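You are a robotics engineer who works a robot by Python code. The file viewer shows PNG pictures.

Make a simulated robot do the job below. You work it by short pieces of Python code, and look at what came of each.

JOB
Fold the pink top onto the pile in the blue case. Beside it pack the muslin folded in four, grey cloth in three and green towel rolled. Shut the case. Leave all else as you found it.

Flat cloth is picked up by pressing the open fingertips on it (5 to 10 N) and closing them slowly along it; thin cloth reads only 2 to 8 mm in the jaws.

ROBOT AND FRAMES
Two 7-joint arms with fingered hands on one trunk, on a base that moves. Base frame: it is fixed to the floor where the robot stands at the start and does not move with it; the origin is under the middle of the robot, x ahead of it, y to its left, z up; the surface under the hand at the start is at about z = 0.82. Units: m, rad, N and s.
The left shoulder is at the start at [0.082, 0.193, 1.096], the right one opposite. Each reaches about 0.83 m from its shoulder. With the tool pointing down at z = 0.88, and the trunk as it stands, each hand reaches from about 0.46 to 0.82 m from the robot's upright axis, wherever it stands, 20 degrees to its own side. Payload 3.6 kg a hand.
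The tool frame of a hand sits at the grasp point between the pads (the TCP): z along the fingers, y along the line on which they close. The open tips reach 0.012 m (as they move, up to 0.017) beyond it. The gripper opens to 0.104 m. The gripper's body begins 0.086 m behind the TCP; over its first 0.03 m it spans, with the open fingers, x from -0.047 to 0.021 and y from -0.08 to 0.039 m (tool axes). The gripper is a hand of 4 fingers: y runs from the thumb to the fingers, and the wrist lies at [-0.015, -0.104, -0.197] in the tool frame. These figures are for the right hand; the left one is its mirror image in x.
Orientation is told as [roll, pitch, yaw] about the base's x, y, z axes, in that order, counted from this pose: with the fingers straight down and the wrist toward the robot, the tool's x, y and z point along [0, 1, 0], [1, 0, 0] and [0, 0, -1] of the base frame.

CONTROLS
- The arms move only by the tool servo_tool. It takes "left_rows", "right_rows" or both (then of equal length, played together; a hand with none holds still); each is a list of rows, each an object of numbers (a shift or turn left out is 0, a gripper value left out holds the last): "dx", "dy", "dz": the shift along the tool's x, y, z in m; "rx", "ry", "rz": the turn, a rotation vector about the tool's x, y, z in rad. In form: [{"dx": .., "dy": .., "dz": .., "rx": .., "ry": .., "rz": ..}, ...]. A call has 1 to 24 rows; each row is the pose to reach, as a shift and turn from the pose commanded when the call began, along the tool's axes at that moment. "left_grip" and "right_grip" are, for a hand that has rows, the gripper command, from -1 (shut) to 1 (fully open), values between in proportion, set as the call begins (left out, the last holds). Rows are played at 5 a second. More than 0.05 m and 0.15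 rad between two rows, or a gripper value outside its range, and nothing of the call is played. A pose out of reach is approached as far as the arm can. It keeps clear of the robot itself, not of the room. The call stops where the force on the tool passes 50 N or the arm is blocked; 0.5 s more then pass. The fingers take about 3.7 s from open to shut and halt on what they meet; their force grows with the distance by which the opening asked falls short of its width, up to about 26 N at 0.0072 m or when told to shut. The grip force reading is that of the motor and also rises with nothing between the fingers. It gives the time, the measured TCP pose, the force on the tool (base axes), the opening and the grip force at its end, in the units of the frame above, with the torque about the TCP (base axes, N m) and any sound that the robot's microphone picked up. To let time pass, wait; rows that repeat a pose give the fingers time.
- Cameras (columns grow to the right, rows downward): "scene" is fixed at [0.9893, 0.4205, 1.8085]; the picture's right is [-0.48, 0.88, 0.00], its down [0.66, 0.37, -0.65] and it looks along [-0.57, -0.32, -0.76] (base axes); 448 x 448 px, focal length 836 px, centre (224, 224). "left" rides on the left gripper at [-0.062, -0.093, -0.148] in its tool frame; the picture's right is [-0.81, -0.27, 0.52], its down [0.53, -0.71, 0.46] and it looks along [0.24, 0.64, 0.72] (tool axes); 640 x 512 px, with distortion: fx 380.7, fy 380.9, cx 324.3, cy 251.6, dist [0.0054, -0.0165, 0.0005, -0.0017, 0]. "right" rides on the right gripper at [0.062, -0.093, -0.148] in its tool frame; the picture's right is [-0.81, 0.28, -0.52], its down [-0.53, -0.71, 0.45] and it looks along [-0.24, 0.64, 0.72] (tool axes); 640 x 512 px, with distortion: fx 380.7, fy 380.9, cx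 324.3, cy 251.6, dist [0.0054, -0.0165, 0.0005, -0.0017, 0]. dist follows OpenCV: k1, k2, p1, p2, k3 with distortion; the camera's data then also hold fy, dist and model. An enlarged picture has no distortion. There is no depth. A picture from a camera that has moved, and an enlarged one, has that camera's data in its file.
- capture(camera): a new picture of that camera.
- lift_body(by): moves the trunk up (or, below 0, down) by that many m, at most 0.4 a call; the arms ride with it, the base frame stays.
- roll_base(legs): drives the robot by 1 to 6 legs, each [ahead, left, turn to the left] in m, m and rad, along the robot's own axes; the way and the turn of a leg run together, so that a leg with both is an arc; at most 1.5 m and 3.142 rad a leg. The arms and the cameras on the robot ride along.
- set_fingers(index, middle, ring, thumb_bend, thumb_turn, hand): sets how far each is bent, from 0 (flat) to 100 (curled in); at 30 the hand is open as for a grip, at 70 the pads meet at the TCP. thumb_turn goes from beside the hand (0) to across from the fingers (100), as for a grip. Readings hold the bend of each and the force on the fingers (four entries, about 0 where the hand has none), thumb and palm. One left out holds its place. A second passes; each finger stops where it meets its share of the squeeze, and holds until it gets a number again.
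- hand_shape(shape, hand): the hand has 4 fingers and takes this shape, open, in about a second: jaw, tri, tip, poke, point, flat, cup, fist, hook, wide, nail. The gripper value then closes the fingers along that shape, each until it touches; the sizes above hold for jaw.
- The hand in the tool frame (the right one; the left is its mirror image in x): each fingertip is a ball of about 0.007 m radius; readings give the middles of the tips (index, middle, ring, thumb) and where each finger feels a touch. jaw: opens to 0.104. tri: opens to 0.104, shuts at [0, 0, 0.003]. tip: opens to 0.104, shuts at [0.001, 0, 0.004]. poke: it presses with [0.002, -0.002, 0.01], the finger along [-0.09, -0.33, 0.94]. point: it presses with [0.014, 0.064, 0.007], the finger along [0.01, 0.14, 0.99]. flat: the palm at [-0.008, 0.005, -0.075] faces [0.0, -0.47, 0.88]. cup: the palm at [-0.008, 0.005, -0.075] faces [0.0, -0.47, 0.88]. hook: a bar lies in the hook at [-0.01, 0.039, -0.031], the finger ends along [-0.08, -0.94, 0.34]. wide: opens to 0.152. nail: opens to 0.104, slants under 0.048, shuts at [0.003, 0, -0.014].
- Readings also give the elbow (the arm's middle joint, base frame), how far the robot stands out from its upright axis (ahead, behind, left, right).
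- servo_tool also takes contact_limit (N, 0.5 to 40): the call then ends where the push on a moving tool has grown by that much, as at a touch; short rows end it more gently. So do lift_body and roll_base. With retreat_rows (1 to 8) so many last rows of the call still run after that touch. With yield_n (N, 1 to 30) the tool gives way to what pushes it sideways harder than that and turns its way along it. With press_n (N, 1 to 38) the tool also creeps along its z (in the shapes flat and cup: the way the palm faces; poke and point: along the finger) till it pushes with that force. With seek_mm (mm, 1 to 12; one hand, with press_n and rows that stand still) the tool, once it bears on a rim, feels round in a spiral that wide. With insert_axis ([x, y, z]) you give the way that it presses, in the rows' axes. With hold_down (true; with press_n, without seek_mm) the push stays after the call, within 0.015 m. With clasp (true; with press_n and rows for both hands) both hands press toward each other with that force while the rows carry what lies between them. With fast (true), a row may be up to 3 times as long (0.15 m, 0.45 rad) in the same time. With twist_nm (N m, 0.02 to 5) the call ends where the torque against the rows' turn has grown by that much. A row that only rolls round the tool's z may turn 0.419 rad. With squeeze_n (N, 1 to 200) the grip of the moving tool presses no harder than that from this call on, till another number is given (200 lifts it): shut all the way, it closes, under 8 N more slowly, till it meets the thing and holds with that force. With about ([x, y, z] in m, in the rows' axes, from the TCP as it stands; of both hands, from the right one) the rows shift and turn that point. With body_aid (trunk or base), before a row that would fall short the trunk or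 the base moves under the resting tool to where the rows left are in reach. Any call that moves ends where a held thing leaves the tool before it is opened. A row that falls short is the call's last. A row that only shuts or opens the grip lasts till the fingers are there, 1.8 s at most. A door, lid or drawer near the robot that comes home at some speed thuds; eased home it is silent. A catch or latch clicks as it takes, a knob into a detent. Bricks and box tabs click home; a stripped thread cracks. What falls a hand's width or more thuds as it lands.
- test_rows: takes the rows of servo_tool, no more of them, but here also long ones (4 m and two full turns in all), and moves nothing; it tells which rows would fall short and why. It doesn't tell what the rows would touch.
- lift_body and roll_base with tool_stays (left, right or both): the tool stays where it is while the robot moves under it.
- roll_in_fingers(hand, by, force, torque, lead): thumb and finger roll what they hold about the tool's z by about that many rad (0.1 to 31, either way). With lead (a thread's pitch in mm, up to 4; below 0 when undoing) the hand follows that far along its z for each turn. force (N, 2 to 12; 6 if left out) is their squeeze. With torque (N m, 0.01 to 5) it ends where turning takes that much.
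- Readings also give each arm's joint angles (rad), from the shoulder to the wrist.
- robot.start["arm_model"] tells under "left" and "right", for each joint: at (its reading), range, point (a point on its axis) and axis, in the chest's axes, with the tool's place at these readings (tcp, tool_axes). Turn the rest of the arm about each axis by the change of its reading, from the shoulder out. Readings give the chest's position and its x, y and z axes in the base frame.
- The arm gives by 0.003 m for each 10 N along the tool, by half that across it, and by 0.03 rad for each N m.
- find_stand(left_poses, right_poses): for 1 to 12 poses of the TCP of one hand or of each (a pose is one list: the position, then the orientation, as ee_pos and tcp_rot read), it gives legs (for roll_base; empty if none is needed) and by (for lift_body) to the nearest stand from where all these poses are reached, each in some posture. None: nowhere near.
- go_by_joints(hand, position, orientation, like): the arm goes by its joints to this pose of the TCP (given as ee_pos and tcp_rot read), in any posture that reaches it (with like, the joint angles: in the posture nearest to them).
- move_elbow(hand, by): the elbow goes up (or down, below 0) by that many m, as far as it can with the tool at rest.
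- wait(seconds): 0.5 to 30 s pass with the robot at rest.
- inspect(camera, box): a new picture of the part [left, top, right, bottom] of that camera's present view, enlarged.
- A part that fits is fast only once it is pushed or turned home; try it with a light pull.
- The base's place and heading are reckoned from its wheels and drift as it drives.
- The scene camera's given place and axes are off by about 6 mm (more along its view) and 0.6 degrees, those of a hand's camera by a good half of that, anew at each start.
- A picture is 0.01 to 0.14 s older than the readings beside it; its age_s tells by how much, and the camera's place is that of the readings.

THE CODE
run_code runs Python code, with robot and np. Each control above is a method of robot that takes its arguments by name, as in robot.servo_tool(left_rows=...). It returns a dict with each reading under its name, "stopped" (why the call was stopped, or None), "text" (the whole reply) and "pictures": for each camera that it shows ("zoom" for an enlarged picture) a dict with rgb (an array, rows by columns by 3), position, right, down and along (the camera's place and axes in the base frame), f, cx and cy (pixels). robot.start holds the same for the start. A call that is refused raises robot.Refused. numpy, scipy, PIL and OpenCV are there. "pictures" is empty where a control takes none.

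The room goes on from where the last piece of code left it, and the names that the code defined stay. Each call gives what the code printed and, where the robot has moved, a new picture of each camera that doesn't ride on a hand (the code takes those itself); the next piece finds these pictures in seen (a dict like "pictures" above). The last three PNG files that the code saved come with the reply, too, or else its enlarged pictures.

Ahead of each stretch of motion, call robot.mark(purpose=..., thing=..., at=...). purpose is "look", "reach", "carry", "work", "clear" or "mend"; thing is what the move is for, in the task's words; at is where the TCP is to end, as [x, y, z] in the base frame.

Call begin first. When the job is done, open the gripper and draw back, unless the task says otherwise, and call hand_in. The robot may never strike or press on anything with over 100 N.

Request:
begin()

```text
The code runs in /workdir/runs/start0.
t: 0.0
left_ee_pos: [0.3205, 0.3967, 1.085]
left_tcp_rot: [0.002, 0.0, 0.0]
left_force: [0.0, 0.0, 0.0]
left_ft_torque: [0.0, 0.0, 0.0]
left_gripper_width: 0.1036
left_gripper_force: 0.0
left_shape: jaw
left_bend: [30.0, 30.0, 30.0, 30.0, 97.0]
left_finger forces: [0.0, 0.0, 0.0, 0.0, 0.0, 0.1]
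left_fingertips: [[-0.0059, 0.0576, 0.0034], [0.0106, 0.0592, 0.0039], [0.0279, 0.0598, -0.0001], [-0.0001, -0.0582, 0.0022]]
left_joint angles: [-0.508, 1.311, 1.951, 2.231, 1.744, -1.726, 0.421]
left_elbow: [0.029, 0.501, 1.08]
right_ee_pos: [0.4203, 0.0087, 1.0757]
right_tcp_rot: [0.0, -0.002, 0.0]
right_force: [0.0, 0.0, 0.0]
right_ft_torque: [0.0, 0.0, 0.0]
right_gripper_width: 0.1036
right_gripper_force: 0.0
right_shape: jaw
right_bend: [30.0, 30.0, 30.0, 30.0, 97.0]
right_finger forces: [0.0, 0.1, 0.0, 0.0, 0.0, 0.0]
right_fingertips: [[0.0062, 0.0586, 0.0036], [-0.0108, 0.0592, 0.0037], [-0.0284, 0.0587, 0.0002], [0.0002, -0.0597, 0.0019]]
right_joint angles: [2.646, 0.419, -1.421, 2.11, -1.639, 1.716, -1.464]
right_elbow: [0.341, -0.293, 1.242]
trunk travel left (down, up): [-0.327, 0.209]
robot x, y, heading: [-0.0027, -0.0004, 0.001]
stands out: [0.5, 0.28, 0.57, 0.35]
chest position: [0.0657, -0.0, 1.1065]
chest axes: [[0.8397, 0.0, -0.543], [0.0, 1.0, 0.0], [0.543, 0.0, 0.8397]]
at 0 s; pictures: scene
```

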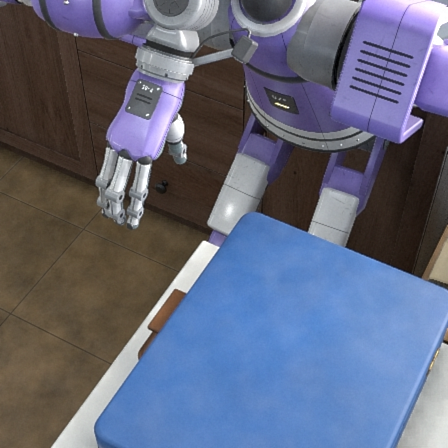

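```python
from PIL import Image
import json
def save(p,name):
    Image.fromarray(np.asarray(p['rgb']).astype(np.uint8)).save(name)
print(robot.start.keys())
P={}
for c in ['scene','left','right']:
    r=robot.capture(camera=c)
    p=r['pictures'][c]; P[c]=p
    print(c,{k:v for k,v in p.items() if k!='rgb'})
    save(p,c+'.png')
print(robot.start['arm_model'])
```

```text
dict_keys(['stopped', 'text', 't', 'left_ee_pos', 'left_tcp_rot', 'left_force', 'left_ft_torque', 'left_gripper_width', 'left_gripper_force', 'left_shape', 'left_bend', 'left_finger forces', 'left_fingertips', 'left_joint angles', 'left_elbow', 'right_ee_pos', 'right_tcp_rot', 'right_force', 'right_ft_torque', 'right_gripper_width', 'right_gripper_force', 'right_shape', 'right_bend', 'right_finger forces', 'right_fingertips', 'right_joint angles', 'right_elbow', 'trunk travel left (down, up)', 'robot x, y, heading', 'stands out', 'chest position', 'chest axes', 'pictures', 'arm_model'])
scene {'position': array([0.9893, 0.4205, 1.8085]), 'right': array([-0.4833,  0.8754,  0.    ]), 'down': array([ 0.6632,  0.3661, -0.6528]), 'along': array([-0.5715, -0.3155, -0.7575]), 'f': 836.0, 'cx': 224.0, 'cy': 224.0, 'age_s': 0.026}
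left {'position': array([0.2278, 0.3339, 1.2327]), 'right': array([-0.273 , -0.8101, -0.519 ]), 'down': array([-0.7142,  0.5321, -0.4548]), 'along': array([ 0.6445,  0.2464, -0.7238]), 'f': 380.7, 'cx': 324.3, 'cy': 251.6, 'fy': 380.9, 'dist': array([ 0.0054, -0.0165,  0.0005, -0.0017,  0.    ]), 'model': 'radial', 'age_s': 0.045}
right {'position': array([0.3274, 0.0713, 1.2229]), 'right': array([ 0.2761, -0.8096,  0.518 ]), 'down': array([-0.7117, -0.5345, -0.456 ]), 'along': array([ 0.646 , -0.2428, -0.7237]), 'f': 380.7, 'cx': 324.3, 'cy': 251.6, 'fy': 380.9, 'dist': array([ 0.0054, -0.0165,  0.0005, -0.0017,  0.    ]), 'model': 'radial', 'age_s': 0.029}
{'left': {'at': [-0.50789, 1.31004, 1.95163, 2.23123, 1.74289, -1.72613, 0.42045], 'range': [[-1.15192, 2.96706], [-0.40143, 2.56563], [-2.56563, 2.56563], [0.03491, 2.51327], [-2.86234, 2.86234], [-2.00713, 2.00713], [-3.00197, 3.00197]], 'point': [[0.02, 0.1246, 0.0], [0.02, 0.1926, 0.0], [0.0083, 0.283, -0.0211], [-0.0159, 0.501, -0.0421], [-0.0016, 0.4904, 0.0529], [0.0307, 0.4113, 0.2291], [0.0824, 0.4114, 0.2102]], 'axis': [[0.0, -1.0, 0.0], [0.8737, 0.0, -0.4864], [0.1254, -0.9662, 0.2252], [0.9858, 0.0958, -0.1377], [-0.1649, 0.4038, -0.8999], [-0.1387, -0.9128, -0.3842], [-0.9392, -0.0018, 0.3433]], 'slides': [False, False, False, False, False, False, False], 'tcp': [0.2256, 0.3967, 0.1203], 'tool_axes': [[-0.0016, 1.0, 0.0009], [0.8394, 0.0009, 0.5435], [0.5435, 0.0016, -0.8394]]}, 'right': {'at': [2.64627, 0.41818, -1.4214, 2.11063, -1.63939, 1.71583, -1.4652], 'range': [[-1.15192, 2.96706], [-0.40143, 2.56563], [-2.56563, 2.56563], [0.03491, 2.51327], [-2.86234, 2.86234], [-2.00713, 2.00713], [-3.00197, 3.00197]], 'point': [[0.02, -0.1246, 0.0], [0.02, -0.1926, 0.0], [0.0607, -0.2306, 0.0753], [0.1573, -0.293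, 0.2632], [0.1532, -0.1989, 0.2851], [0.1196, -0.0062, 0.2754], [0.1712, -0.0062, 0.2566]], 'axis': [[0.0, -1.0, 0.0], [0.8798, 0.0, -0.4753], [0.4344, -0.4061, 0.804], [-0.8987, -0.136, 0.4169], [-0.1718, 0.9839, -0.0495], [-0.3409, -0.1065, -0.9341], [0.9394, 0.0, -0.3428]], 'slides': [False, False, False, False, False, False, False], 'tcp': [0.3145, 0.0087, 0.1667], 'tool_axes': [[-0.0003, 1.0, -0.001], [0.8391, 0.0009, 0.5439], [0.5439, -0.0007, -0.8391]]}}
at 0 s; pictures: scene.png, left.png, right.png
```

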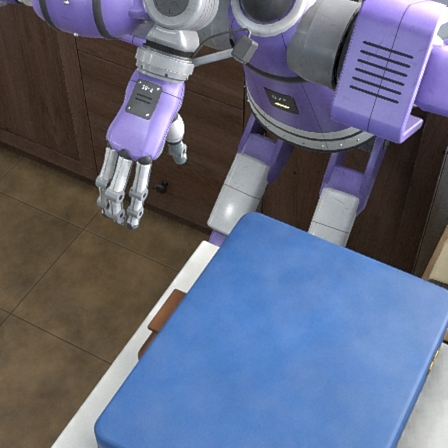

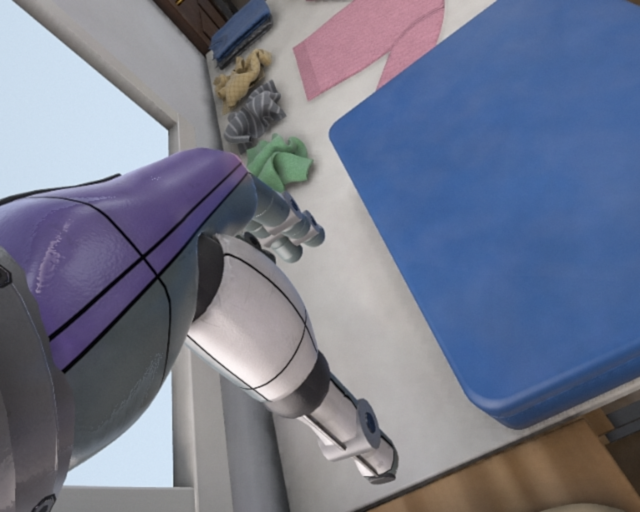

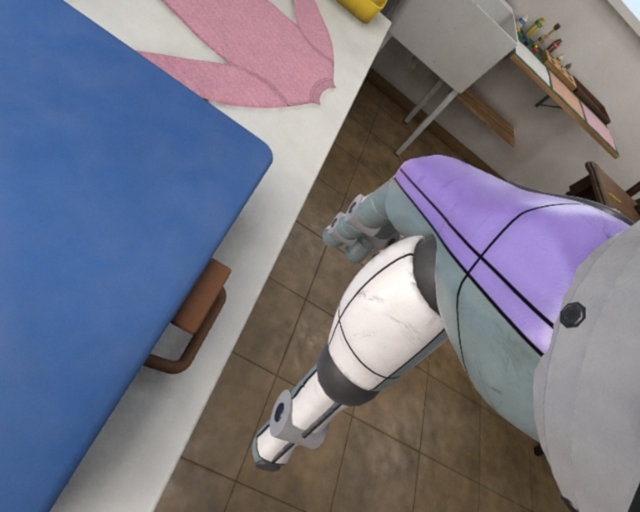

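```python
import cv2
def proj(p,X):
    X=np.asarray(X,float); d=X-np.asarray(p['position'])
    x=d@np.asarray(p['right']); y=d@np.asarray(p['down']); z=d@np.asarray(p['along'])
    z=np.where(z>1e-3,z,np.nan)
    x=x/z;y=y/z
    if p.get('dist') is not None:
        k1,k2,p1,p2,k3=p['dist']; r2=x*x+y*y
        r2=np.where(r2<2.0,r2,np.nan)
        s=1+k1*r2+k2*r2*r2+k3*r2**3
        x,y=x*s+2*p1*x*y+p2*(r2+2*x*x), y*s+p1*(r2+2*y*y)+2*p2*x*y
    return np.stack([p['f']*x+p['cx'],p.get('fy',p['f'])*y+p['cy']],-1)
def ray(p,u,v):
    x=(u-p['cx'])/p['f']; y=(v-p['cy'])/p.get('fy',p['f'])
    if p.get('dist') is not None:
        K=np.array([[p['f'],0,p['cx']],[0,p['fy'],p['cy']],[0,0,1.]])
        x,y=cv2.undistortPoints(np.array([[[u,v]]],float),K,np.asarray(p['dist'],float))[0,0]
    d=x*np.asarray(p['right'])+y*np.asarray(p['down'])+np.asarray(p['along'])
    return d/np.linalg.norm(d)
def onz(p,u,v,z):
    d=ray(p,u,v); o=np.asarray(p['position']); return o+d*(z-o[2])/d[2]
def tri(*obs):
    A=np.zeros((3,3));b=np.zeros(3)
    for p,u,v in obs:
        d=ray(p,u,v);M=np.eye(3)-np.outer(d,d);A+=M;b+=M@np.asarray(p['position'])
    X=np.linalg.solve(A,b)
    return X,[np.round(proj(p,X)-[u,v],1) for p,u,v in obs]
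def ortho(p,z,x0,x1,y0,y1,res=0.002,grid=0.1):
    # picture: right=+x, up=+y
    xs=np.arange(x0,x1,res); ys=np.arange(y1,y0,-res)
    X,Y=np.meshgrid(xs,ys); uv=proj(p,np.stack([X,Y,np.full_like(X,z)],-1))
    uv=np.nan_to_num(uv,nan=-10).astype(np.float32)
    im=cv2.remap(np.asarray(p['rgb']).astype(np.uint8),uv[...,0],uv[...,1],cv2.INTER_CUBIC)
    if grid:
        ov=im.copy()
        for gx in np.arange(np.ceil(x0/grid-1e-6)*grid,x1,grid):
            c=int(round((gx-x0)/res)); cv2.line(ov,(c,0),(c,im.shape[0]),(255,255,0),1)
        for gy in np.arange(np.ceil(y0/grid-1e-6)*grid,y1,grid):
            c=int(round((y1-gy)/res)); cv2.line(ov,(0,c),(im.shape[1],c),(255,255,0),1)
        im=cv2.addWeighted(im,0.7,ov,0.3,0)
        for gx in np.arange(np.ceil(x0/grid-1e-6)*grid,x1,grid):
            c=int(round((gx-x0)/res)); cv2.putText(im,'%.2f'%gx,(c+2,12),0,0.4,(255,0,0),1)
        for gy in np.arange(np.ceil(y0/grid-1e-6)*grid,y1,grid):
            c=int(round((y1-gy)/res)); cv2.putText(im,'%.2f'%gy,(2,c-2),0,0.4,(255,0,0),1)
    return im
def sv(im,name): Image.fromarray(im).save(name)
np.set_printoptions(precision=4,suppress=True,linewidth=150)
sv(ortho(P['left'],0.82,0.1,2.1,-0.2,1.2),'a.png')
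sv(ortho(P['right'],0.82,0.1,2.1,-0.2,1.2),'b.png')
sv(ortho(P['scene'],0.82,0.1,1.1,-0.2,0.8),'c.png')
```

```text
at 0 s; pictures: a.png, b.png, c.png
```

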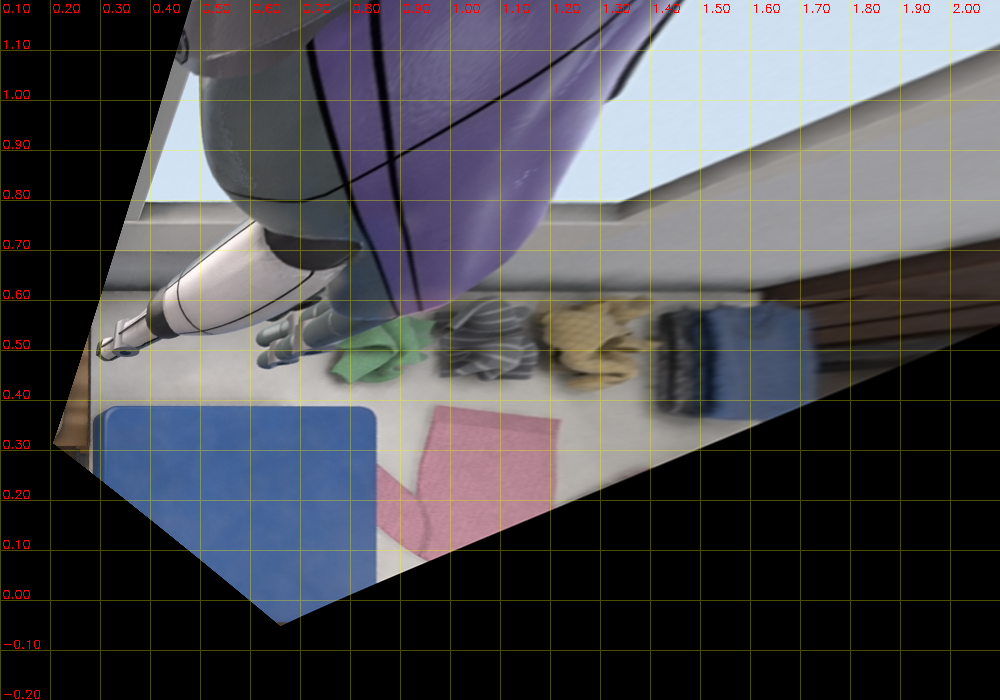

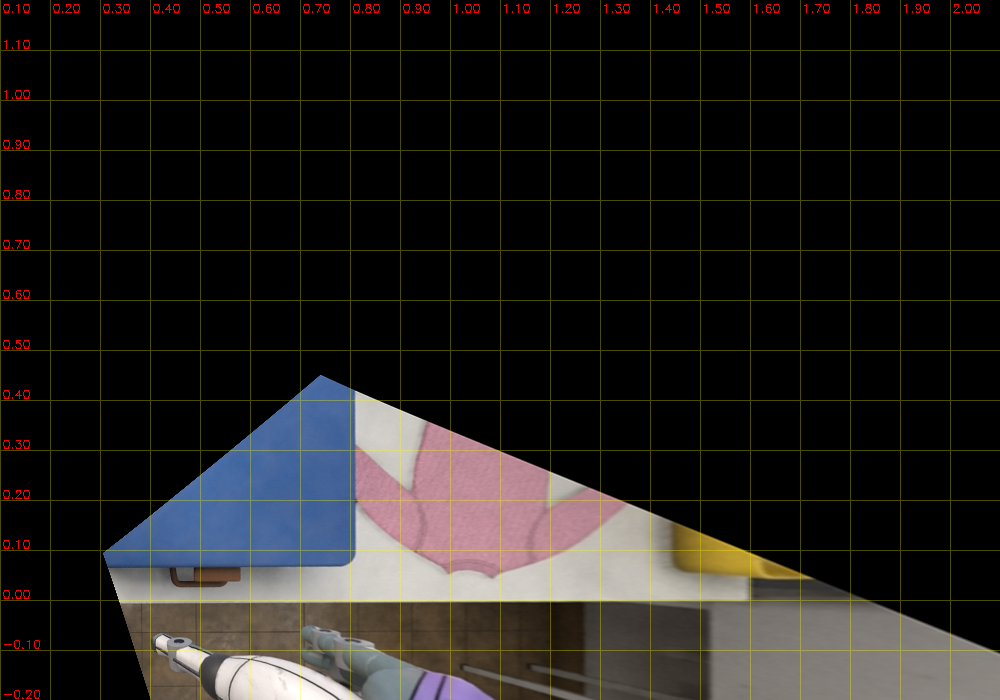

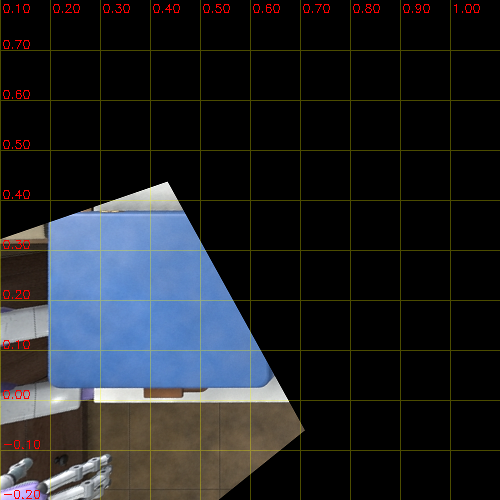

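```python
Z={}
def zoom(cam,box,name):
    r=robot.inspect(camera=cam,box=box); p=r['pictures']['zoom']; Z[name]=p; save(p,name+'.png'); return p
p=zoom('left',[190,0,400,200],'z1'); print(p['rgb'].shape,{k:v for k,v in p.items() if k!='rgb'})
zoom('right',[110,230,280,400],'z2');
zoom('scene',[110,250,230,370],'z3');
```

```text
(512, 640, 3) {'position': array([0.2278, 0.3339, 1.2327]), 'right': array([-0.273 , -0.8101, -0.519 ]), 'down': array([-0.7142,  0.5321, -0.4548]), 'along': array([ 0.6445,  0.2464, -0.7238]), 'f': 971.2, 'cx': 393.8, 'cy': 643.3, 'age_s': 0.045}
at 0 s; pictures: z1.png, z2.png, z3.png
```

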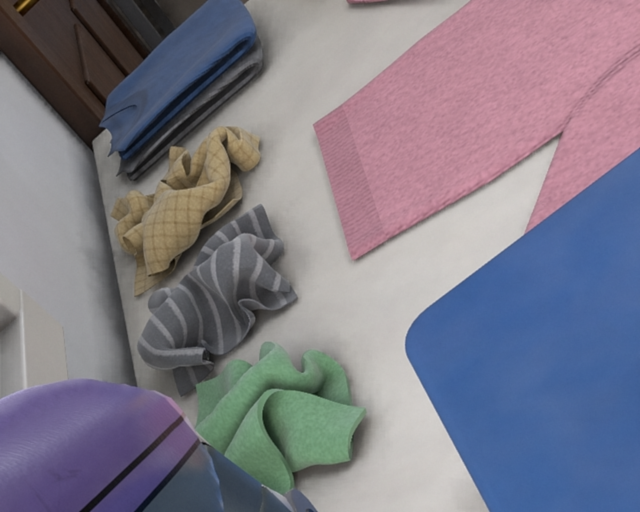

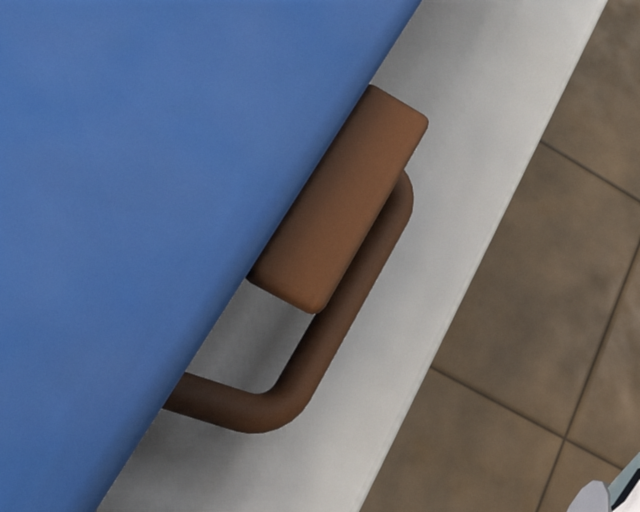

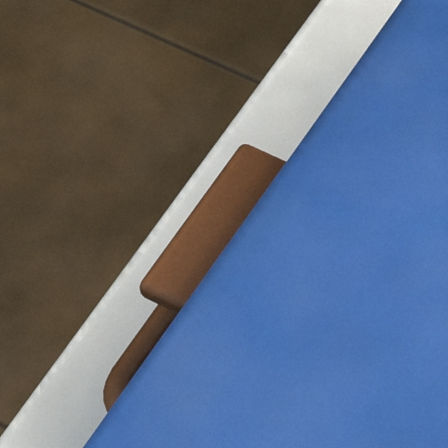

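```python
print(tri((Z['z2'],430,121),(Z['z3'],138,290)))
print(tri((Z['z2'],318,315),(Z['z3'],242,143)))
# lid: far edge from left/right pictures
for z in [0.90,0.92,0.93,0.94,0.96]:
    print(z,'L far',onz(P['left'],420,60,z),'R far',onz(P['right'],200,97,z),'S near',onz(P['scene'],340,246,z),'L near',onz(P['left'],570,372,z),'R front',onz(P['right'],200,285,z),'S front',onz(P['scene'],150,348,z),'L back',onz(P['left'],400,268,z))
zoom('right',[340,0,640,240],'z4');
zoom('left',[380,300,640,512],'z5');
zoom('scene',[330,240,448,448],'z6');
```

```text
(array([0.5172, 0.047 , 0.9182]), [array([-3.3, -0.6]), array([-2.8, -1. ])])
(array([0.4478, 0.0467, 0.9193]), [array([-3.1, -0.3]), array([-2.2, -0.7])])
0.9 L far [0.7253 0.2137 0.9   ] R far [0.713  0.1798 0.9   ] S near [0.2609 0.2042 0.9   ] L near [0.2944 0.3034 0.9   ] R front [0.4984 0.0624 0.9   ] S front [0.5317 0.0603 0.9   ] L back [0.4476 0.3764 0.9   ]
0.92 L far [0.6954 0.2209 0.92  ] R far [0.6891 0.1731 0.92  ] S near [0.2769 0.209  0.92  ] L near [0.2904 0.3053 0.92  ] R front [0.4878 0.0629 0.92  ] S front [0.5417 0.0683 0.92  ] L back [0.4344 0.3738 0.92  ]
0.93 L far [0.6805 0.2245 0.93  ] R far [0.6771 0.1697 0.93  ] S near [0.285  0.2114 0.93  ] L near [0.2884 0.3062 0.93  ] R front [0.4825 0.0632 0.93  ] S front [0.5468 0.0722 0.93  ] L back [0.4278 0.3725 0.93  ]
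0.94 L far [0.6655 0.2281 0.94  ] R far [0.6652 0.1664 0.94  ] S near [0.293  0.2138 0.94  ] L near [0.2864 0.3071 0.94  ] R front [0.4772 0.0635 0.94  ] S front [0.5518 0.0762 0.94  ] L back [0.4212 0.3713 0.94  ]
0.96 L far [0.6356 0.2354 0.96  ] R far [0.6413 0.1596 0.96  ] S near [0.309  0.2185 0.96  ] L near [0.2824 0.3089 0.96  ] R front [0.4666 0.064  0.96  ] S front [0.5619 0.0841 0.96  ] L back [0.408  0.3687 0.96  ]
at 0 s; pictures: z4.png, z5.png, z6.png
```

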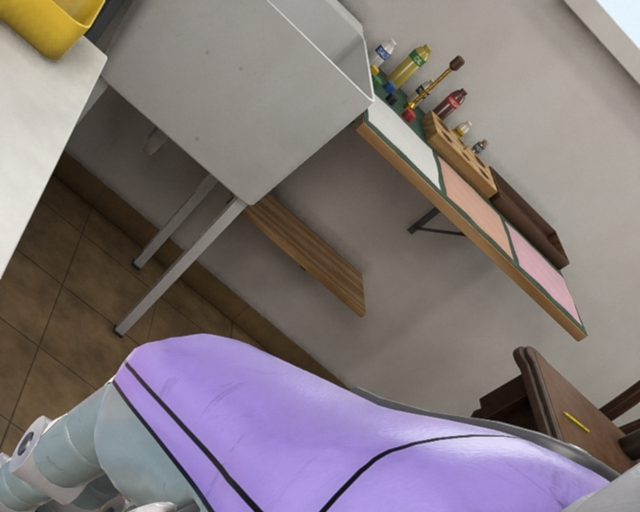

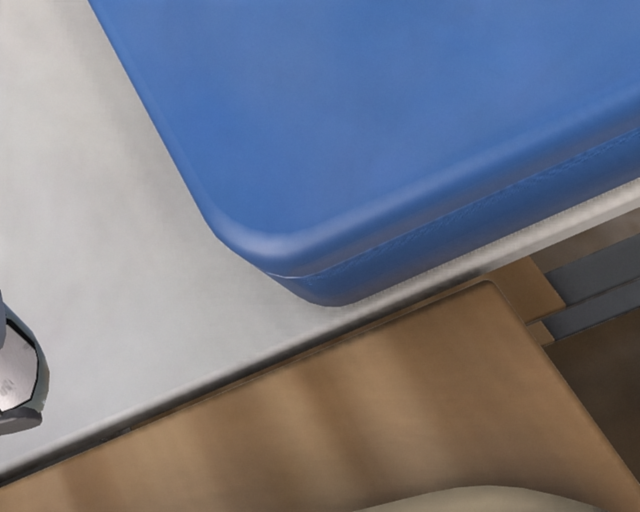

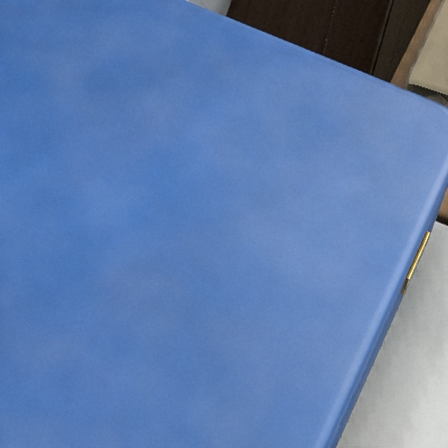

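```python
a=ortho(P['scene'],0.0,-1.2,3.0,-2.2,1.0,res=0.005,grid=0.5)
b=ortho(P['right'],0.0,-1.2,3.0,-2.2,1.0,res=0.005,grid=0.5)
sv(np.maximum(a,b),'a.png')
print(onz(Z['z4'],118,335,0),onz(Z['z4'],137,268,0),onz(Z['z4'],330,385,0))
print(onz(P['scene'],0,145,0),onz(P['scene'],200,230,0))
r=robot.find_stand(left_poses=[[0.85,0.2,0.83,0,0,np.pi/2]],right_poses=[[1.2,0.2,0.83,0,0,np.pi/2]]); print(r['text'])
```

```text
[ 2.4334 -0.5559  0.    ] [ 2.8449 -0.5569  0.    ] [ 3.0991 -1.492   0.    ]
[-0.3224 -1.0991  0.    ] [-0.3225 -0.3815  0.    ]
legs: [[0.675, -0.15, 0.0], [0.0, 0.0, 1.047]]
by: 0.0
at 0 s; pictures: scene, a.png
```

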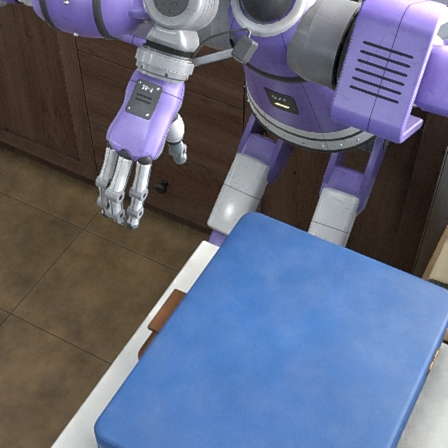

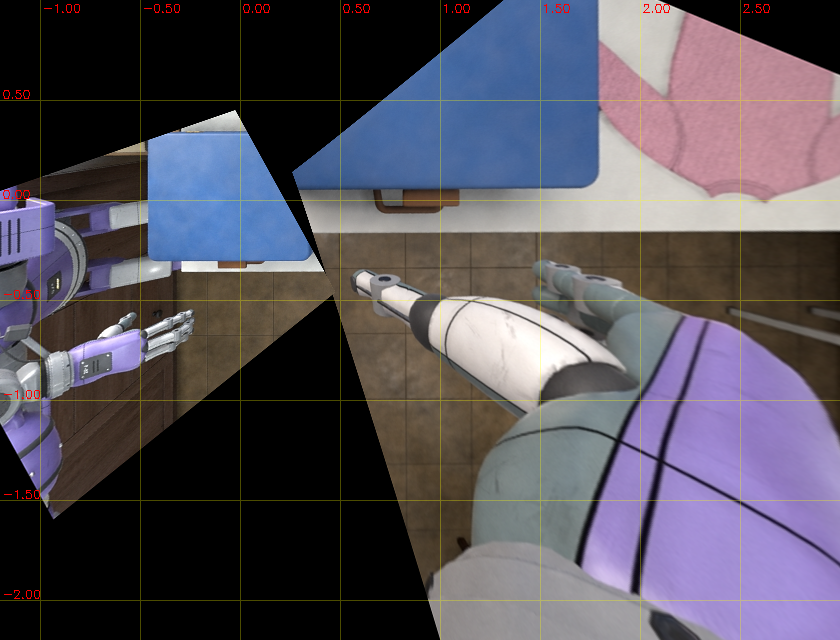

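```python
zoom('scene',[50,50,240,240],'z7');
from scipy.spatial.transform import Rotation as Rot, Slerp
R0=np.array([[0,1,0],[1,0,0],[0,0,-1.]]).T
def rpy2R(r): return Rot.from_euler('xyz',r).as_matrix()@R0
def R2rpy(R): return Rot.from_matrix(R@R0.T).as_euler('xyz')
H=np.array([0.375,0.90])
def tabpt(th,loc=(0.056,0.915)):
    v=np.array(loc)-H; c,s=np.cos(th),np.sin(th)
    return np.array([0.4825,H[0]+c*v[0]+s*v[1],H[1]-s*v[0]+c*v[1]])
for a0,a1 in [(60,25),(70,45),(80,10)]:
    poses=[list(tabpt(np.radians(t)))+[0,-np.radians(a0+(a1-a0)*t/105),np.pi/2] for t in [0,20,40,60,80,105]]
    print(np.round(poses,3))
    print(robot.find_stand(left_poses=poses)['text'])
```

```text
[[ 0.482  0.056  0.915  0.    -1.047  1.571]
 [ 0.482  0.08   1.023  0.    -0.931  1.571]
 [ 0.482  0.14   1.117  0.    -0.814  1.571]
 [ 0.482  0.228  1.184  0.    -0.698  1.571]
 [ 0.482  0.334  1.217  0.    -0.582  1.571]
 [ 0.482  0.472  1.204  0.    -0.436  1.571]]
legs: [[0.0, 0.0, -0.524]]
by: 0.0
[[ 0.482  0.056  0.915  0.    -1.222  1.571]
 [ 0.482  0.08   1.023  0.    -1.139  1.571]
 [ 0.482  0.14   1.117  0.    -1.056  1.571]
 [ 0.482  0.228  1.184  0.    -0.972  1.571]
 [ 0.482  0.334  1.217  0.    -0.889  1.571]
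 [ 0.482  0.472  1.204  0.    -0.785  1.571]]
legs: [[0.0, 0.0, -0.524]]
by: 0.0
[[ 0.482  0.056  0.915  0.    -1.396  1.571]
 [ 0.482  0.08   1.023  0.    -1.164  1.571]
 [ 0.482  0.14   1.117  0.    -0.931  1.571]
 [ 0.482  0.228  1.184  0.    -0.698  1.571]
 [ 0.482  0.334  1.217  0.    -0.465  1.571]
 [ 0.482  0.472  1.204  0.    -0.175  1.571]]
legs: [[0.0, 0.0, -0.524]]
by: 0.0
at 0 s; pictures: scene, z7.png
```

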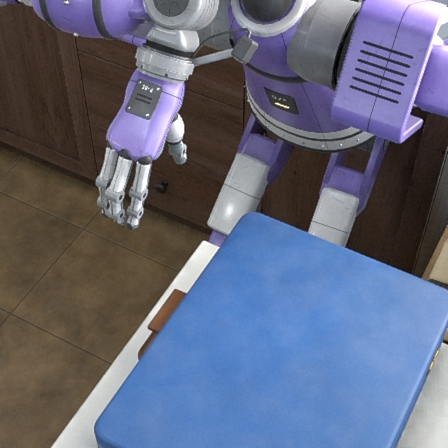

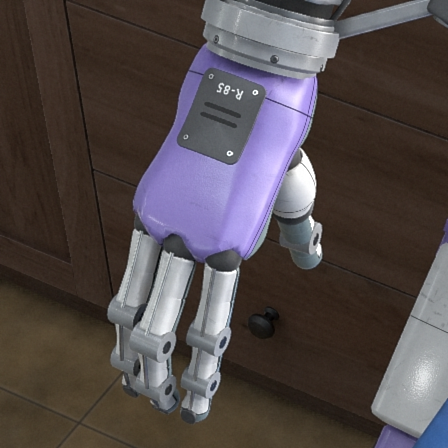

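```python
from scipy.optimize import least_squares
AM=robot.start['arm_model']
ST=dict(robot.start)   # latest readings
def upd(r):
    for k,v in r.items():
        if k not in('pictures',): ST[k]=v
    return r
def fk_chest(h,q,full=False):
    m=AM[h]; R=np.eye(3); t=np.zeros(3); pts=[]
    for i in range(7):
        a=np.array(m['axis'][i]); a/=np.linalg.norm(a); p=np.array(m['point'][i])
        pts.append(R@p+t)
        Ri=cv2.Rodrigues(a*(q[i]-m['at'][i]))[0]
        t=t+R@(p-Ri@p); R=R@Ri
    P_=R@np.array(m['tcp'])+t; Rt=R@np.array(m['tool_axes']).T
    return (P_,Rt,pts) if full else (P_,Rt)
CH0=np.array([0.0657+0.0027,0,1.1065]); CR0=np.array([[0.8397,0,-0.543],[0,1,0],[0.543,0,0.8397]]).T
def chest_at(stand):
    Rz=Rot.from_euler('z',stand[2]).as_matrix()
    return np.array([stand[0],stand[1],0])+Rz@CH0, Rz@CR0
def chest_now(): return np.array(ST['chest position']),np.array(ST['chest axes']).T
def ik(h,pos,R,chest,q0=None,w=0.003):
    m=AM[h]; lo,hi=np.array(m['range']).T; lo=lo+0.03; hi=hi-0.03
    q0=np.clip(np.array(ST[h+'_joint angles'] if q0 is None else q0,float),lo+1e-3,hi-1e-3)
    cp,cR=chest; pc=cR.T@(np.asarray(pos)-cp); Rc=cR.T@R
    def f(q):
        p,Rt=fk_chest(h,q)
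        return np.r_[p-pc,0.2*cv2.Rodrigues(Rt@Rc.T)[0].ravel(),w*(q-q0)]
    s=least_squares(f,q0,bounds=(lo,hi),max_nfev=60)
    e=f(s.x); pts=fk_chest(h,s.x,True)[2]
    return s.x,np.linalg.norm(e[:3]),np.linalg.norm(e[3:6])/0.2,cp+cR@pts[3]
for h in ['left','right']:
    p,R=fk_chest(h,ST[h+'_joint angles']); cp,cR=chest_now(); print(cp+cR@p,R2rpy(cR@R))
for stand in [(0.62,-0.40,np.pi/2),(0.62,-0.33,np.pi/2),(0.72,-0.36,np.pi/2)]:
  for a0,a1 in [(60,35),(70,55)]:
    print(stand,a0,a1); q=None
    for t in [0,20,40,60,80,95,110]:
        q,e,er,el=ik('left',tabpt(np.radians(t)),rpy2R([0,-np.radians(a0+(a1-a0)*t/105),np.pi/2]),chest_at(stand),q)
        print('  ',t,np.round(q,2),round(e,3),round(er,3),np.round(el,2))
```

```text
[0.3206 0.3963 1.0849] [ 0.0007  0.0004 -0.0002]
[0.4205 0.0085 1.0759] [ 0.0009 -0.0005 -0.0013]
(0.62, -0.4, 1.5707963267948966) 60 35
   0 [ 0.07 -0.3  -0.06  2.48  0.47 -0.29 -0.73] 0.011 0.049 [ 0.52 -0.43  0.82]
   20 [ 0.53 -0.37 -0.22  2.48 -0.38 -0.73 -0.14] 0.054 0.151 [ 0.55 -0.3   0.81]
   40 [ 1.24 -0.37 -0.02  2.48 -0.25 -1.59 -0.28] 0.001 0.003 [ 0.54 -0.11  0.88]
   60 [ 1.61 -0.32  0.09  2.04 -0.26 -1.59 -0.22] 0.0 0.0 [ 0.52 -0.04  0.97]
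   80 [ 1.89 -0.24  0.16  1.46 -0.23 -1.37 -0.13] 0.0 0.0 [ 0.5  -0.01  1.05]
   95 [ 2.14 -0.16  0.2   0.83 -0.23 -1.08 -0.04] 0.0 0.0 [ 0.47 -0.01  1.12]
   110 [ 2.34 -0.08  0.19  0.2  -0.26 -0.62  0.08] 0.031 0.11 [ 0.45 -0.02  1.19]
(0.62, -0.4, 1.5707963267948966) 70 55
   0 [ 0.04 -0.14 -0.1   2.44  0.58 -0.06 -0.75] 0.0 0.001 [ 0.47 -0.45  0.81]
   20 [ 0.35 -0.37 -0.08  2.48  0.3  -0.36 -0.64] 0.032 0.13 [ 0.54 -0.35  0.81]
   40 [ 1.01 -0.37 -0.04  2.48 -0.14 -1.14 -0.29] 0.014 0.01 [ 0.54 -0.17  0.84]
   60 [ 1.4  -0.34  0.07  2.16 -0.16 -1.23 -0.25] 0.0 0.0 [ 0.53 -0.08  0.92]
   80 [ 1.67 -0.27  0.14  1.66 -0.17 -1.05 -0.19] 0.0 0.0 [ 0.51 -0.03  0.98]
   95 [ 1.86 -0.2   0.18  1.18 -0.18 -0.81 -0.12] 0.0 0.0 [ 0.49 -0.01  1.04]
   110 [ 2.25 -0.08  0.17  0.22 -0.33 -0.3   0.15] 0.004 0.007 [ 0.45 -0.01  1.16]
(0.62, -0.33, 1.5707963267948966) 60 35
   0 [-0.21 -0.05 -0.21  2.48  0.57  0.17 -0.76] 0.027 0.144 [ 0.45 -0.44  0.85]
   20 [ 0.12 -0.29 -0.51  2.48  1.65  0.4  -2.31] 0.071 0.368 [ 0.53 -0.35  0.82]
   40 [ 1.45 -0.02 -0.34  2.48  2.83  1.98 -2.97] 0.048 0.142 [0.44 0.01 0.92]
   60 [ 1.58 -0.06 -0.26  2.29  2.83  1.86 -2.97] 0.011 0.139 [0.45 0.03 0.95]
   80 [ 1.78 -0.14 -0.14  1.77  2.83  1.62 -2.97] 0.011 0.168 [0.47 0.05 1.01]
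   95 [ 1.94 -0.17 -0.03  1.3   2.83  1.38 -2.97] 0.01 0.156 [0.48 0.06 1.06]
   110 [ 2.48 -0.09  0.17  0.06  2.83  0.78 -2.97] 0.01 0.057 [0.45 0.04 1.23]
(0.62, -0.33, 1.5707963267948966) 70 55
   0 [-0.21  0.04 -0.21  2.48  0.51  0.27 -0.66] 0.01 0.052 [ 0.42 -0.45  0.85]
   20 [ 0.05 -0.17 -0.26  2.48  0.54  0.15 -0.86] 0.052 0.279 [ 0.49 -0.37  0.82]
   40 [ 1.   -0.37 -0.38  2.48 -0.71 -1.22 -0.04] 0.064 0.212 [ 0.55 -0.1   0.85]
   60 [ 1.35 -0.25 -0.05  2.41 -0.19 -1.46 -0.16] 0.0 0.0 [ 0.51 -0.01  0.9 ]
   80 [ 1.57 -0.22  0.03  1.96 -0.16 -1.28 -0.11] 0.0 0.0 [0.49 0.03 0.95]
   95 [ 1.71 -0.18  0.07  1.58 -0.14 -1.07 -0.08] 0.0 0.0 [0.48 0.05 0.99]
   110 [ 1.85 -0.14  0.1   1.12 -0.15 -0.8  -0.03] 0.0 0.0 [0.47 0.06 1.03]
(0.72, -0.36, 1.5707963267948966) 60 35
   0 [-0.1   0.19  0.25  2.48  0.89 -0.06 -0.56] 0.019 0.097 [ 0.46 -0.44  0.84]
   20 [ 0.33  0.45  0.51  2.48  0.97 -0.62 -0.14] 0.056 0.265 [ 0.38 -0.32  0.82]
   40 [ 0.1   1.71  0.82  2.48  0.56 -0.99  1.37] 0.022 0.087 [ 0.22 -0.23  1.14]
   60 [ 0.05  2.02  0.9   2.17  0.69 -0.93  1.43] 0.0 0.0 [ 0.26 -0.18  1.22]
   80 [-0.1   2.32  0.94  1.64  0.98 -0.69  1.22] 0.0 0.0 [ 0.32 -0.12  1.27]
   95 [-0.34  2.54  1.09  1.13  1.28 -0.61  0.82] 0.0 0.001 [ 0.37 -0.05  1.25]
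   110 [-0.69  2.54  1.57  0.97  1.06 -0.59  0.64] 0.04 0.14 [ 0.37 -0.01  1.18]
(0.72, -0.36, 1.5707963267948966) 70 55
   0 [-0.13  0.21  0.18  2.48  0.75  0.1  -0.49] 0.002 0.012 [ 0.46 -0.45  0.85]
   20 [ 0.18  0.29  0.33  2.48  0.91 -0.15 -0.42] 0.04 0.204 [ 0.43 -0.36  0.81]
   40 [ 0.95  0.38  0.3   2.48  0.53 -1.12  0.11] 0.037 0.116 [ 0.4  -0.14  0.84]
   60 [ 1.35  0.32  0.06  2.3   0.24 -1.34  0.17] 0.0 0.0 [ 0.43 -0.05  0.9 ]
   80 [ 1.6   0.27 -0.04  1.83  0.21 -1.17  0.11] 0.0 0.0 [ 0.45 -0.    0.97]
   95 [ 1.76  0.22 -0.08  1.41  0.2  -0.95  0.05] 0.0 0.0 [0.46 0.02 1.01]
   110 [ 1.96  0.17 -0.12  0.86  0.23 -0.65 -0.03] 0.0 0.0 [0.48 0.03 1.07]
at 0 s; pictures: none, as the robot has not moved
```

```python
def margin(h,q):
    lo,hi=np.array(AM[h]['range']).T; return np.min(np.minimum(q-lo,hi-q))
res=[]
for sx in [0.8,0.88,0.96]:
 for sy in [-0.32,-0.36,-0.40]:
  for a0,a1 in [(55,30),(65,35)]:
    q=None; es=[]; qs=[]
    for t in [0,15,30,45,60,75,90,105]:
        q,e,er,el=ik('left',tabpt(np.radians(t)),rpy2R([0,-np.radians(a0+(a1-a0)*t/105),np.pi/2]),chest_at((sx,sy,np.pi/2)),q); es.append(e+0.1*er); qs.append(q)
    qs=np.array(qs)
    print(sx,sy,a0,a1,np.round(es,3),round(np.abs(np.diff(qs,axis=0)).max(),2),np.round(qs[:,3],1))
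```

```text
0.8 -0.32 55 30 [0.023 0.055 0.045 0.    0.    0.    0.    0.003] 0.67 [2.5 2.5 2.5 2.5 2.2 1.8 1.3 0.8]
0.8 -0.32 65 35 [0.002 0.045 0.05  0.01  0.    0.    0.    0.   ] 0.59 [2.5 2.5 2.5 2.5 2.2 1.9 1.4 0.9]
0.8 -0.36 55 30 [0.012 0.041 0.025 0.    0.    0.    0.    0.033] 0.64 [2.5 2.5 2.5 2.4 2.  1.6 1.1 0.8]
0.8 -0.36 65 35 [0.    0.032 0.031 0.    0.    0.    0.    0.001] 0.94 [2.4 2.5 2.5 2.4 2.1 1.7 1.2 0.3]
0.8 -0.4 55 30 [0.    0.022 0.    0.    0.    0.    0.    0.043] 0.64 [2.5 2.5 2.5 2.2 1.9 1.4 0.8 0.2]
0.8 -0.4 65 35 [0.    0.013 0.006 0.    0.    0.    0.    0.032] 0.76 [2.4 2.5 2.5 2.3 2.  1.5 1.  0.2]
0.88 -0.32 55 30 [0.    0.005 0.    0.    0.    0.    0.    0.008] 0.67 [2.4 2.5 2.5 2.3 2.  1.6 1.2 0.5]
0.88 -0.32 65 35 [0. 0. 0. 0. 0. 0. 0. 0.] 0.7 [2.3 2.5 2.5 2.3 2.1 1.7 1.3 0.6]
0.88 -0.36 55 30 [0.    0.    0.    0.    0.    0.    0.    0.038] 0.56 [2.3 2.4 2.4 2.2 1.9 1.5 0.9 0.5]
0.88 -0.36 65 35 [0.   0.   0.   0.   0.   0.   0.   0.02] 0.83 [2.3 2.4 2.4 2.2 1.9 1.6 1.  0.2]
0.88 -0.4 55 30 [0.    0.    0.    0.    0.    0.    0.003 0.071] 0.78 [2.3 2.4 2.3 2.1 1.7 1.3 0.5 0.5]
0.88 -0.4 65 35 [0.    0.    0.    0.    0.    0.    0.    0.051] 0.68 [2.2 2.3 2.3 2.1 1.8 1.4 0.7 0.2]
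0.96 -0.32 55 30 [0.    0.    0.    0.    0.    0.    0.    0.029] 0.59 [2.1 2.2 2.2 2.  1.8 1.4 0.8 0.3]
0.96 -0.32 65 35 [0.    0.    0.    0.    0.    0.    0.    0.019] 0.79 [2.  2.2 2.2 2.1 1.8 1.5 1.  0.2]
0.96 -0.36 55 30 [0.    0.    0.    0.    0.    0.    0.001 0.057] 0.85 [2.1 2.2 2.1 1.9 1.6 1.2 0.4 0.3]
0.96 -0.36 65 35 [0.    0.    0.    0.    0.    0.    0.    0.047] 0.65 [2.  2.2 2.1 2.  1.7 1.3 0.7 0.2]
0.96 -0.4 55 30 [0.    0.    0.    0.    0.    0.    0.024 0.089] 0.74 [2.  2.1 2.  1.8 1.5 1.  0.2 0.4]
0.96 -0.4 65 35 [0.    0.    0.    0.    0.    0.    0.013 0.077] 0.9 [2.  2.1 2.1 1.9 1.6 1.1 0.2 0.2]
at 0 s; pictures: none, as the robot has not moved
```

```python
def brief(r,hands=('left','right')):
    s='t=%.1f stop=%s'%(r.get('t',-1),r.get('stopped'))
    for h in hands:
        s+='\n %s pos=%s rot=%s F=%s w=%.4f gf=%.1f ff=%s'%(h,np.round(r[h+'_ee_pos'],4),np.round(np.degrees(r[h+'_tcp_rot']),1),r[h+'_force'],r[h+'_gripper_width'],r[h+'_gripper_force'],r[h+'_finger forces'])
    for k in r:
        if 'sound' in k or 'heard' in k: s+='\n %s: %s'%(k,r[k])
    print(s)
robot.mark(purpose='reach',thing='the blue case',at=[0.483,-0.01,1.085])
r=upd(robot.roll_base(legs=[[0,-0.45,0],[0.788,-0.599,np.pi/2-0.001]]))
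print(r['text'])
def cap(c,name=None):
    p=robot.capture(camera=c)['pictures'][c]; P[c]=p
    if name: save(p,name+'.png')
    return p
cap('left','left');cap('right','right');
```

```text
t: 9.9
left_ee_pos: [0.4477, -0.0222, 1.085]
left_tcp_rot: [0.002, 0.0, 1.639]
left_force: [0.1, 0.2, -0.1]
left_ft_torque: [-0.01, 0.02, 0.01]
left_gripper_width: 0.1036
left_gripper_force: 0.1
left_shape: jaw
left_bend: [30.0, 30.0, 30.0, 30.0, 97.0]
left_finger forces: [0.1, 0.0, 0.0, 0.0, 0.0, 0.0]
left_fingertips: [[-0.0059, 0.0576, 0.0034], [0.0106, 0.0592, 0.0039], [0.0279, 0.0598, -0.0001], [-0.0001, -0.0582, 0.0022]]
left_joint angles: [-0.508, 1.311, 1.951, 2.231, 1.744, -1.726, 0.421]
left_elbow: [0.363, -0.32, 1.08]
right_ee_pos: [0.828, 0.1036, 1.0756]
right_tcp_rot: [0.0, 0.0, 1.639]
right_force: [-0.1, 0.3, -0.3]
right_ft_torque: [-0.03, 0.0, -0.01]
right_gripper_width: 0.1036
right_gripper_force: 0.1
right_shape: jaw
right_bend: [30.0, 30.0, 30.0, 30.0, 97.0]
right_finger forces: [0.0, 0.0, 0.1, 0.0, 0.0, 0.0]
right_fingertips: [[0.0062, 0.0586, 0.0036], [-0.0108, 0.0592, 0.0037], [-0.0284, 0.0587, 0.0002], [0.0002, -0.0597, 0.0019]]
right_joint angles: [2.646, 0.419, -1.421, 2.11, -1.639, 1.716, -1.466]
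right_elbow: [1.134, 0.044, 1.242]
trunk travel left (down, up): [-0.327, 0.209]
robot x, y, heading: [0.867, -0.3181, 1.639]
stands out: [0.5, 0.28, 0.57, 0.35]
chest position: [0.8607, -0.2496, 1.1065]
chest axes: [[-0.0568, 0.8376, -0.5433], [-0.9977, -0.0675, 0.0003], [-0.0365, 0.542, 0.8396]]
cut short: leg 2
at 10 s; pictures: scene, left.png, right.png
```

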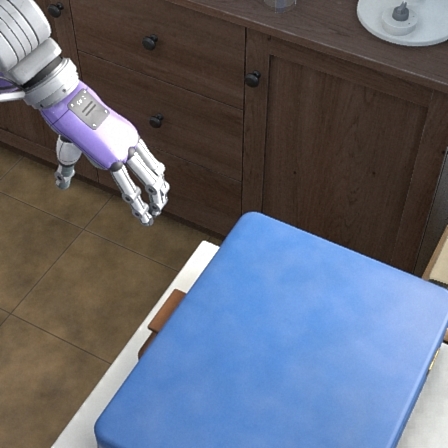

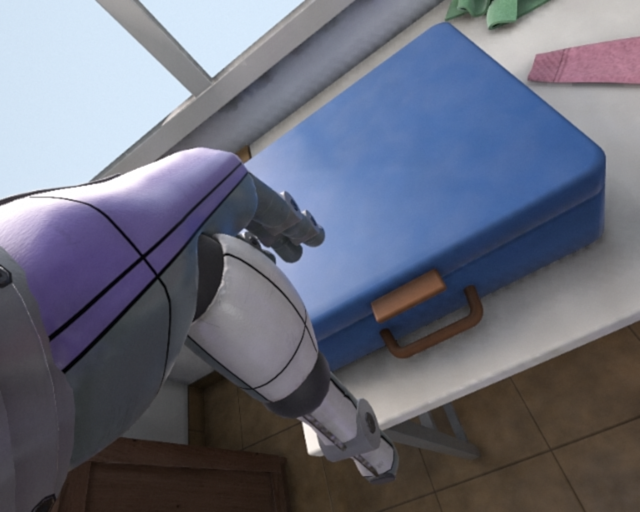

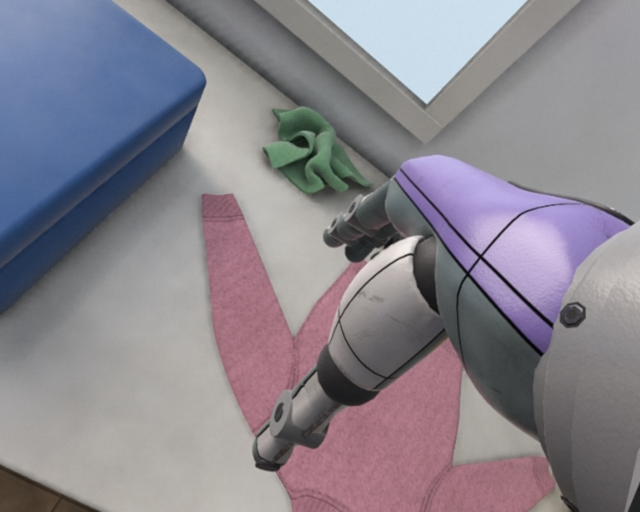

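```python
print(r['stopped'],[k for k in r.keys()])
sv(ortho(P['left'],0.82,0.1,1.5,-0.2,0.8,res=0.0015),'a.png')
sv(ortho(P['right'],0.82,0.1,1.5,-0.2,0.8,res=0.0015),'b.png')
zoom('left',[350,240,510,380],'z1');
```

```text
None ['stopped', 'text', 't', 'left_ee_pos', 'left_tcp_rot', 'left_force', 'left_ft_torque', 'left_gripper_width', 'left_gripper_force', 'left_shape', 'left_bend', 'left_finger forces', 'left_fingertips', 'left_joint angles', 'left_elbow', 'right_ee_pos', 'right_tcp_rot', 'right_force', 'right_ft_torque', 'right_gripper_width', 'right_gripper_force', 'right_shape', 'right_bend', 'right_finger forces', 'right_fingertips', 'right_joint angles', 'right_elbow', 'trunk travel left (down, up)', 'robot x, y, heading', 'stands out', 'chest position', 'chest axes', 'cut short', 'pictures']
at 10 s; pictures: a.png, b.png, z1.png
```

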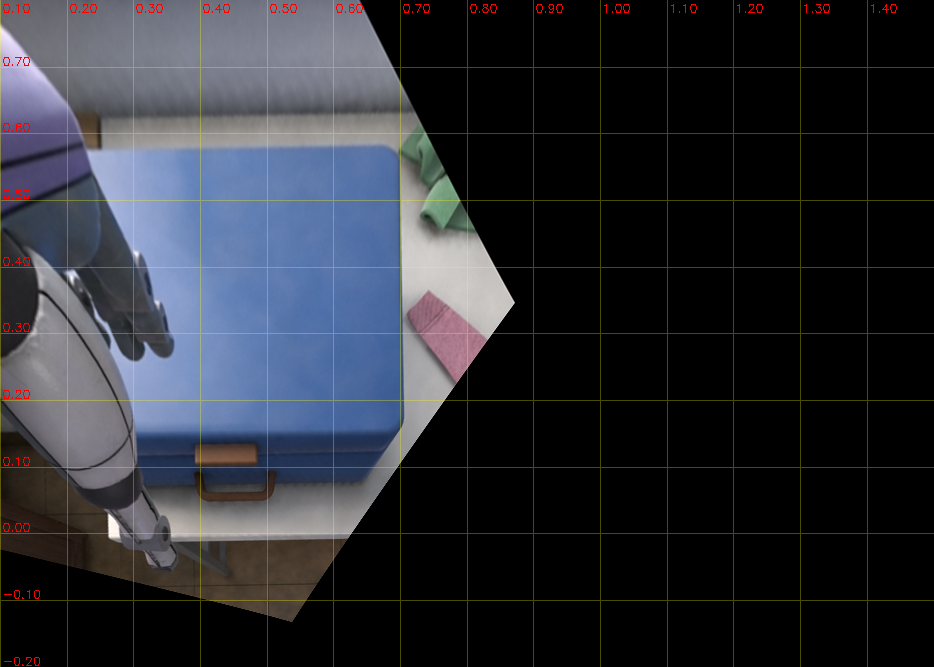

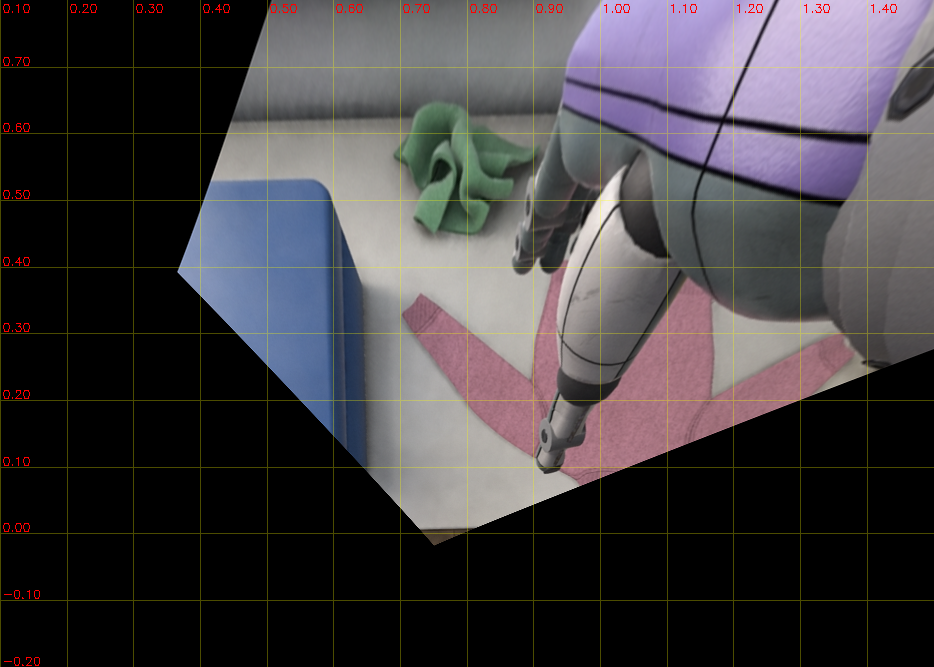

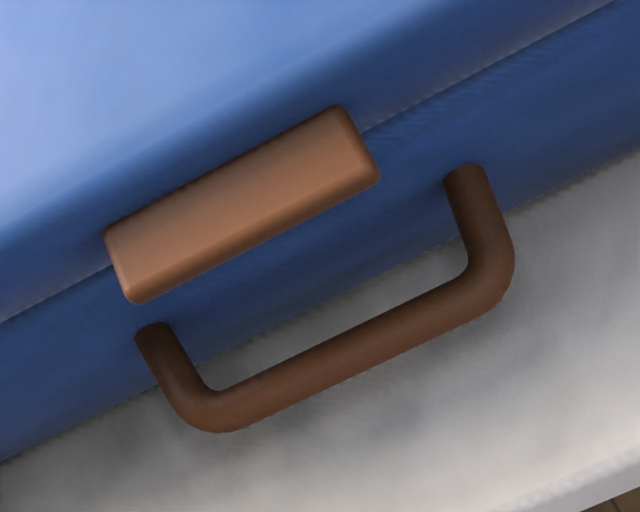

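```python
def ony(p,u,v,y):
    d=ray(p,u,v); o=np.asarray(p['position']); return o+d*(y-o[1])/d[1]
def onx(p,u,v,x):
    d=ray(p,u,v); o=np.asarray(p['position']); return o+d*(x-o[0])/d[0]
z=Z['z1']
for uv in [(103,230),(342,103),(127,292),(378,170),(137,304),(380,181)]:
    print(uv,onz(z,*uv,0.918),ony(z,*uv,0.047))
print('bottom',onz(z,590,172,0.82),onz(z,60,437,0.82))
print('seam',ony(z,590,12,0.07),ony(z,20,315,0.07))
print('handle',ony(z,464,178,0.07),ony(z,152,335,0.07))
print(tri((P['left'],531,79),(P['right'],202,218)),tri((P['left'],536,54),(P['right'],232,194)),tri((P['left'],529,79),(P['right'],202,195)))
sv(ortho(P['left'],0.932,0.2,0.8,-0.05,0.45,res=0.001,grid=0.05),'a.png')
sv(ortho(P['right'],0.932,0.2,0.8,-0.05,0.45,res=0.001,grid=0.05),'b.png')
zoom('right',[100,40,260,200],'z2');
```

```text
(103, 230) [0.4225 0.0744 0.918 ] [0.4364 0.047  0.9646]
(342, 103) [0.4929 0.0754 0.918 ] [0.4965 0.047  0.966 ]
(127, 292) [0.423  0.0549 0.918 ] [0.4275 0.047  0.933 ]
(378, 170) [0.4931 0.0542 0.918 ] [0.4942 0.047  0.9318]
(137, 304) [0.4245 0.0506 0.918 ] [0.4265 0.047  0.925 ]
(380, 181) [0.4924 0.0514 0.918 ] [0.493  0.047  0.9265]
bottom [0.5394 0.0745 0.82  ] [0.3556 0.07   0.82  ]
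seam [0.5539 0.07   0.9119] [0.3877 0.07   0.905 ]
handle [0.5085 0.07   0.8615] [0.4081 0.07   0.8581]
(array([0.716 , 0.3134, 0.8176]), [array([7.9, 4.9]), array([ 2. , -9.3])]) (array([0.7324, 0.3437, 0.8379]), [array([0.2, 0.1]), array([ 0. , -0.1])]) (array([0.7057, 0.3166, 0.8326]), [array([-0.4, -0.4]), array([-0.2,  0.6])])
at 10 s; pictures: a.png, b.png, z2.png
```

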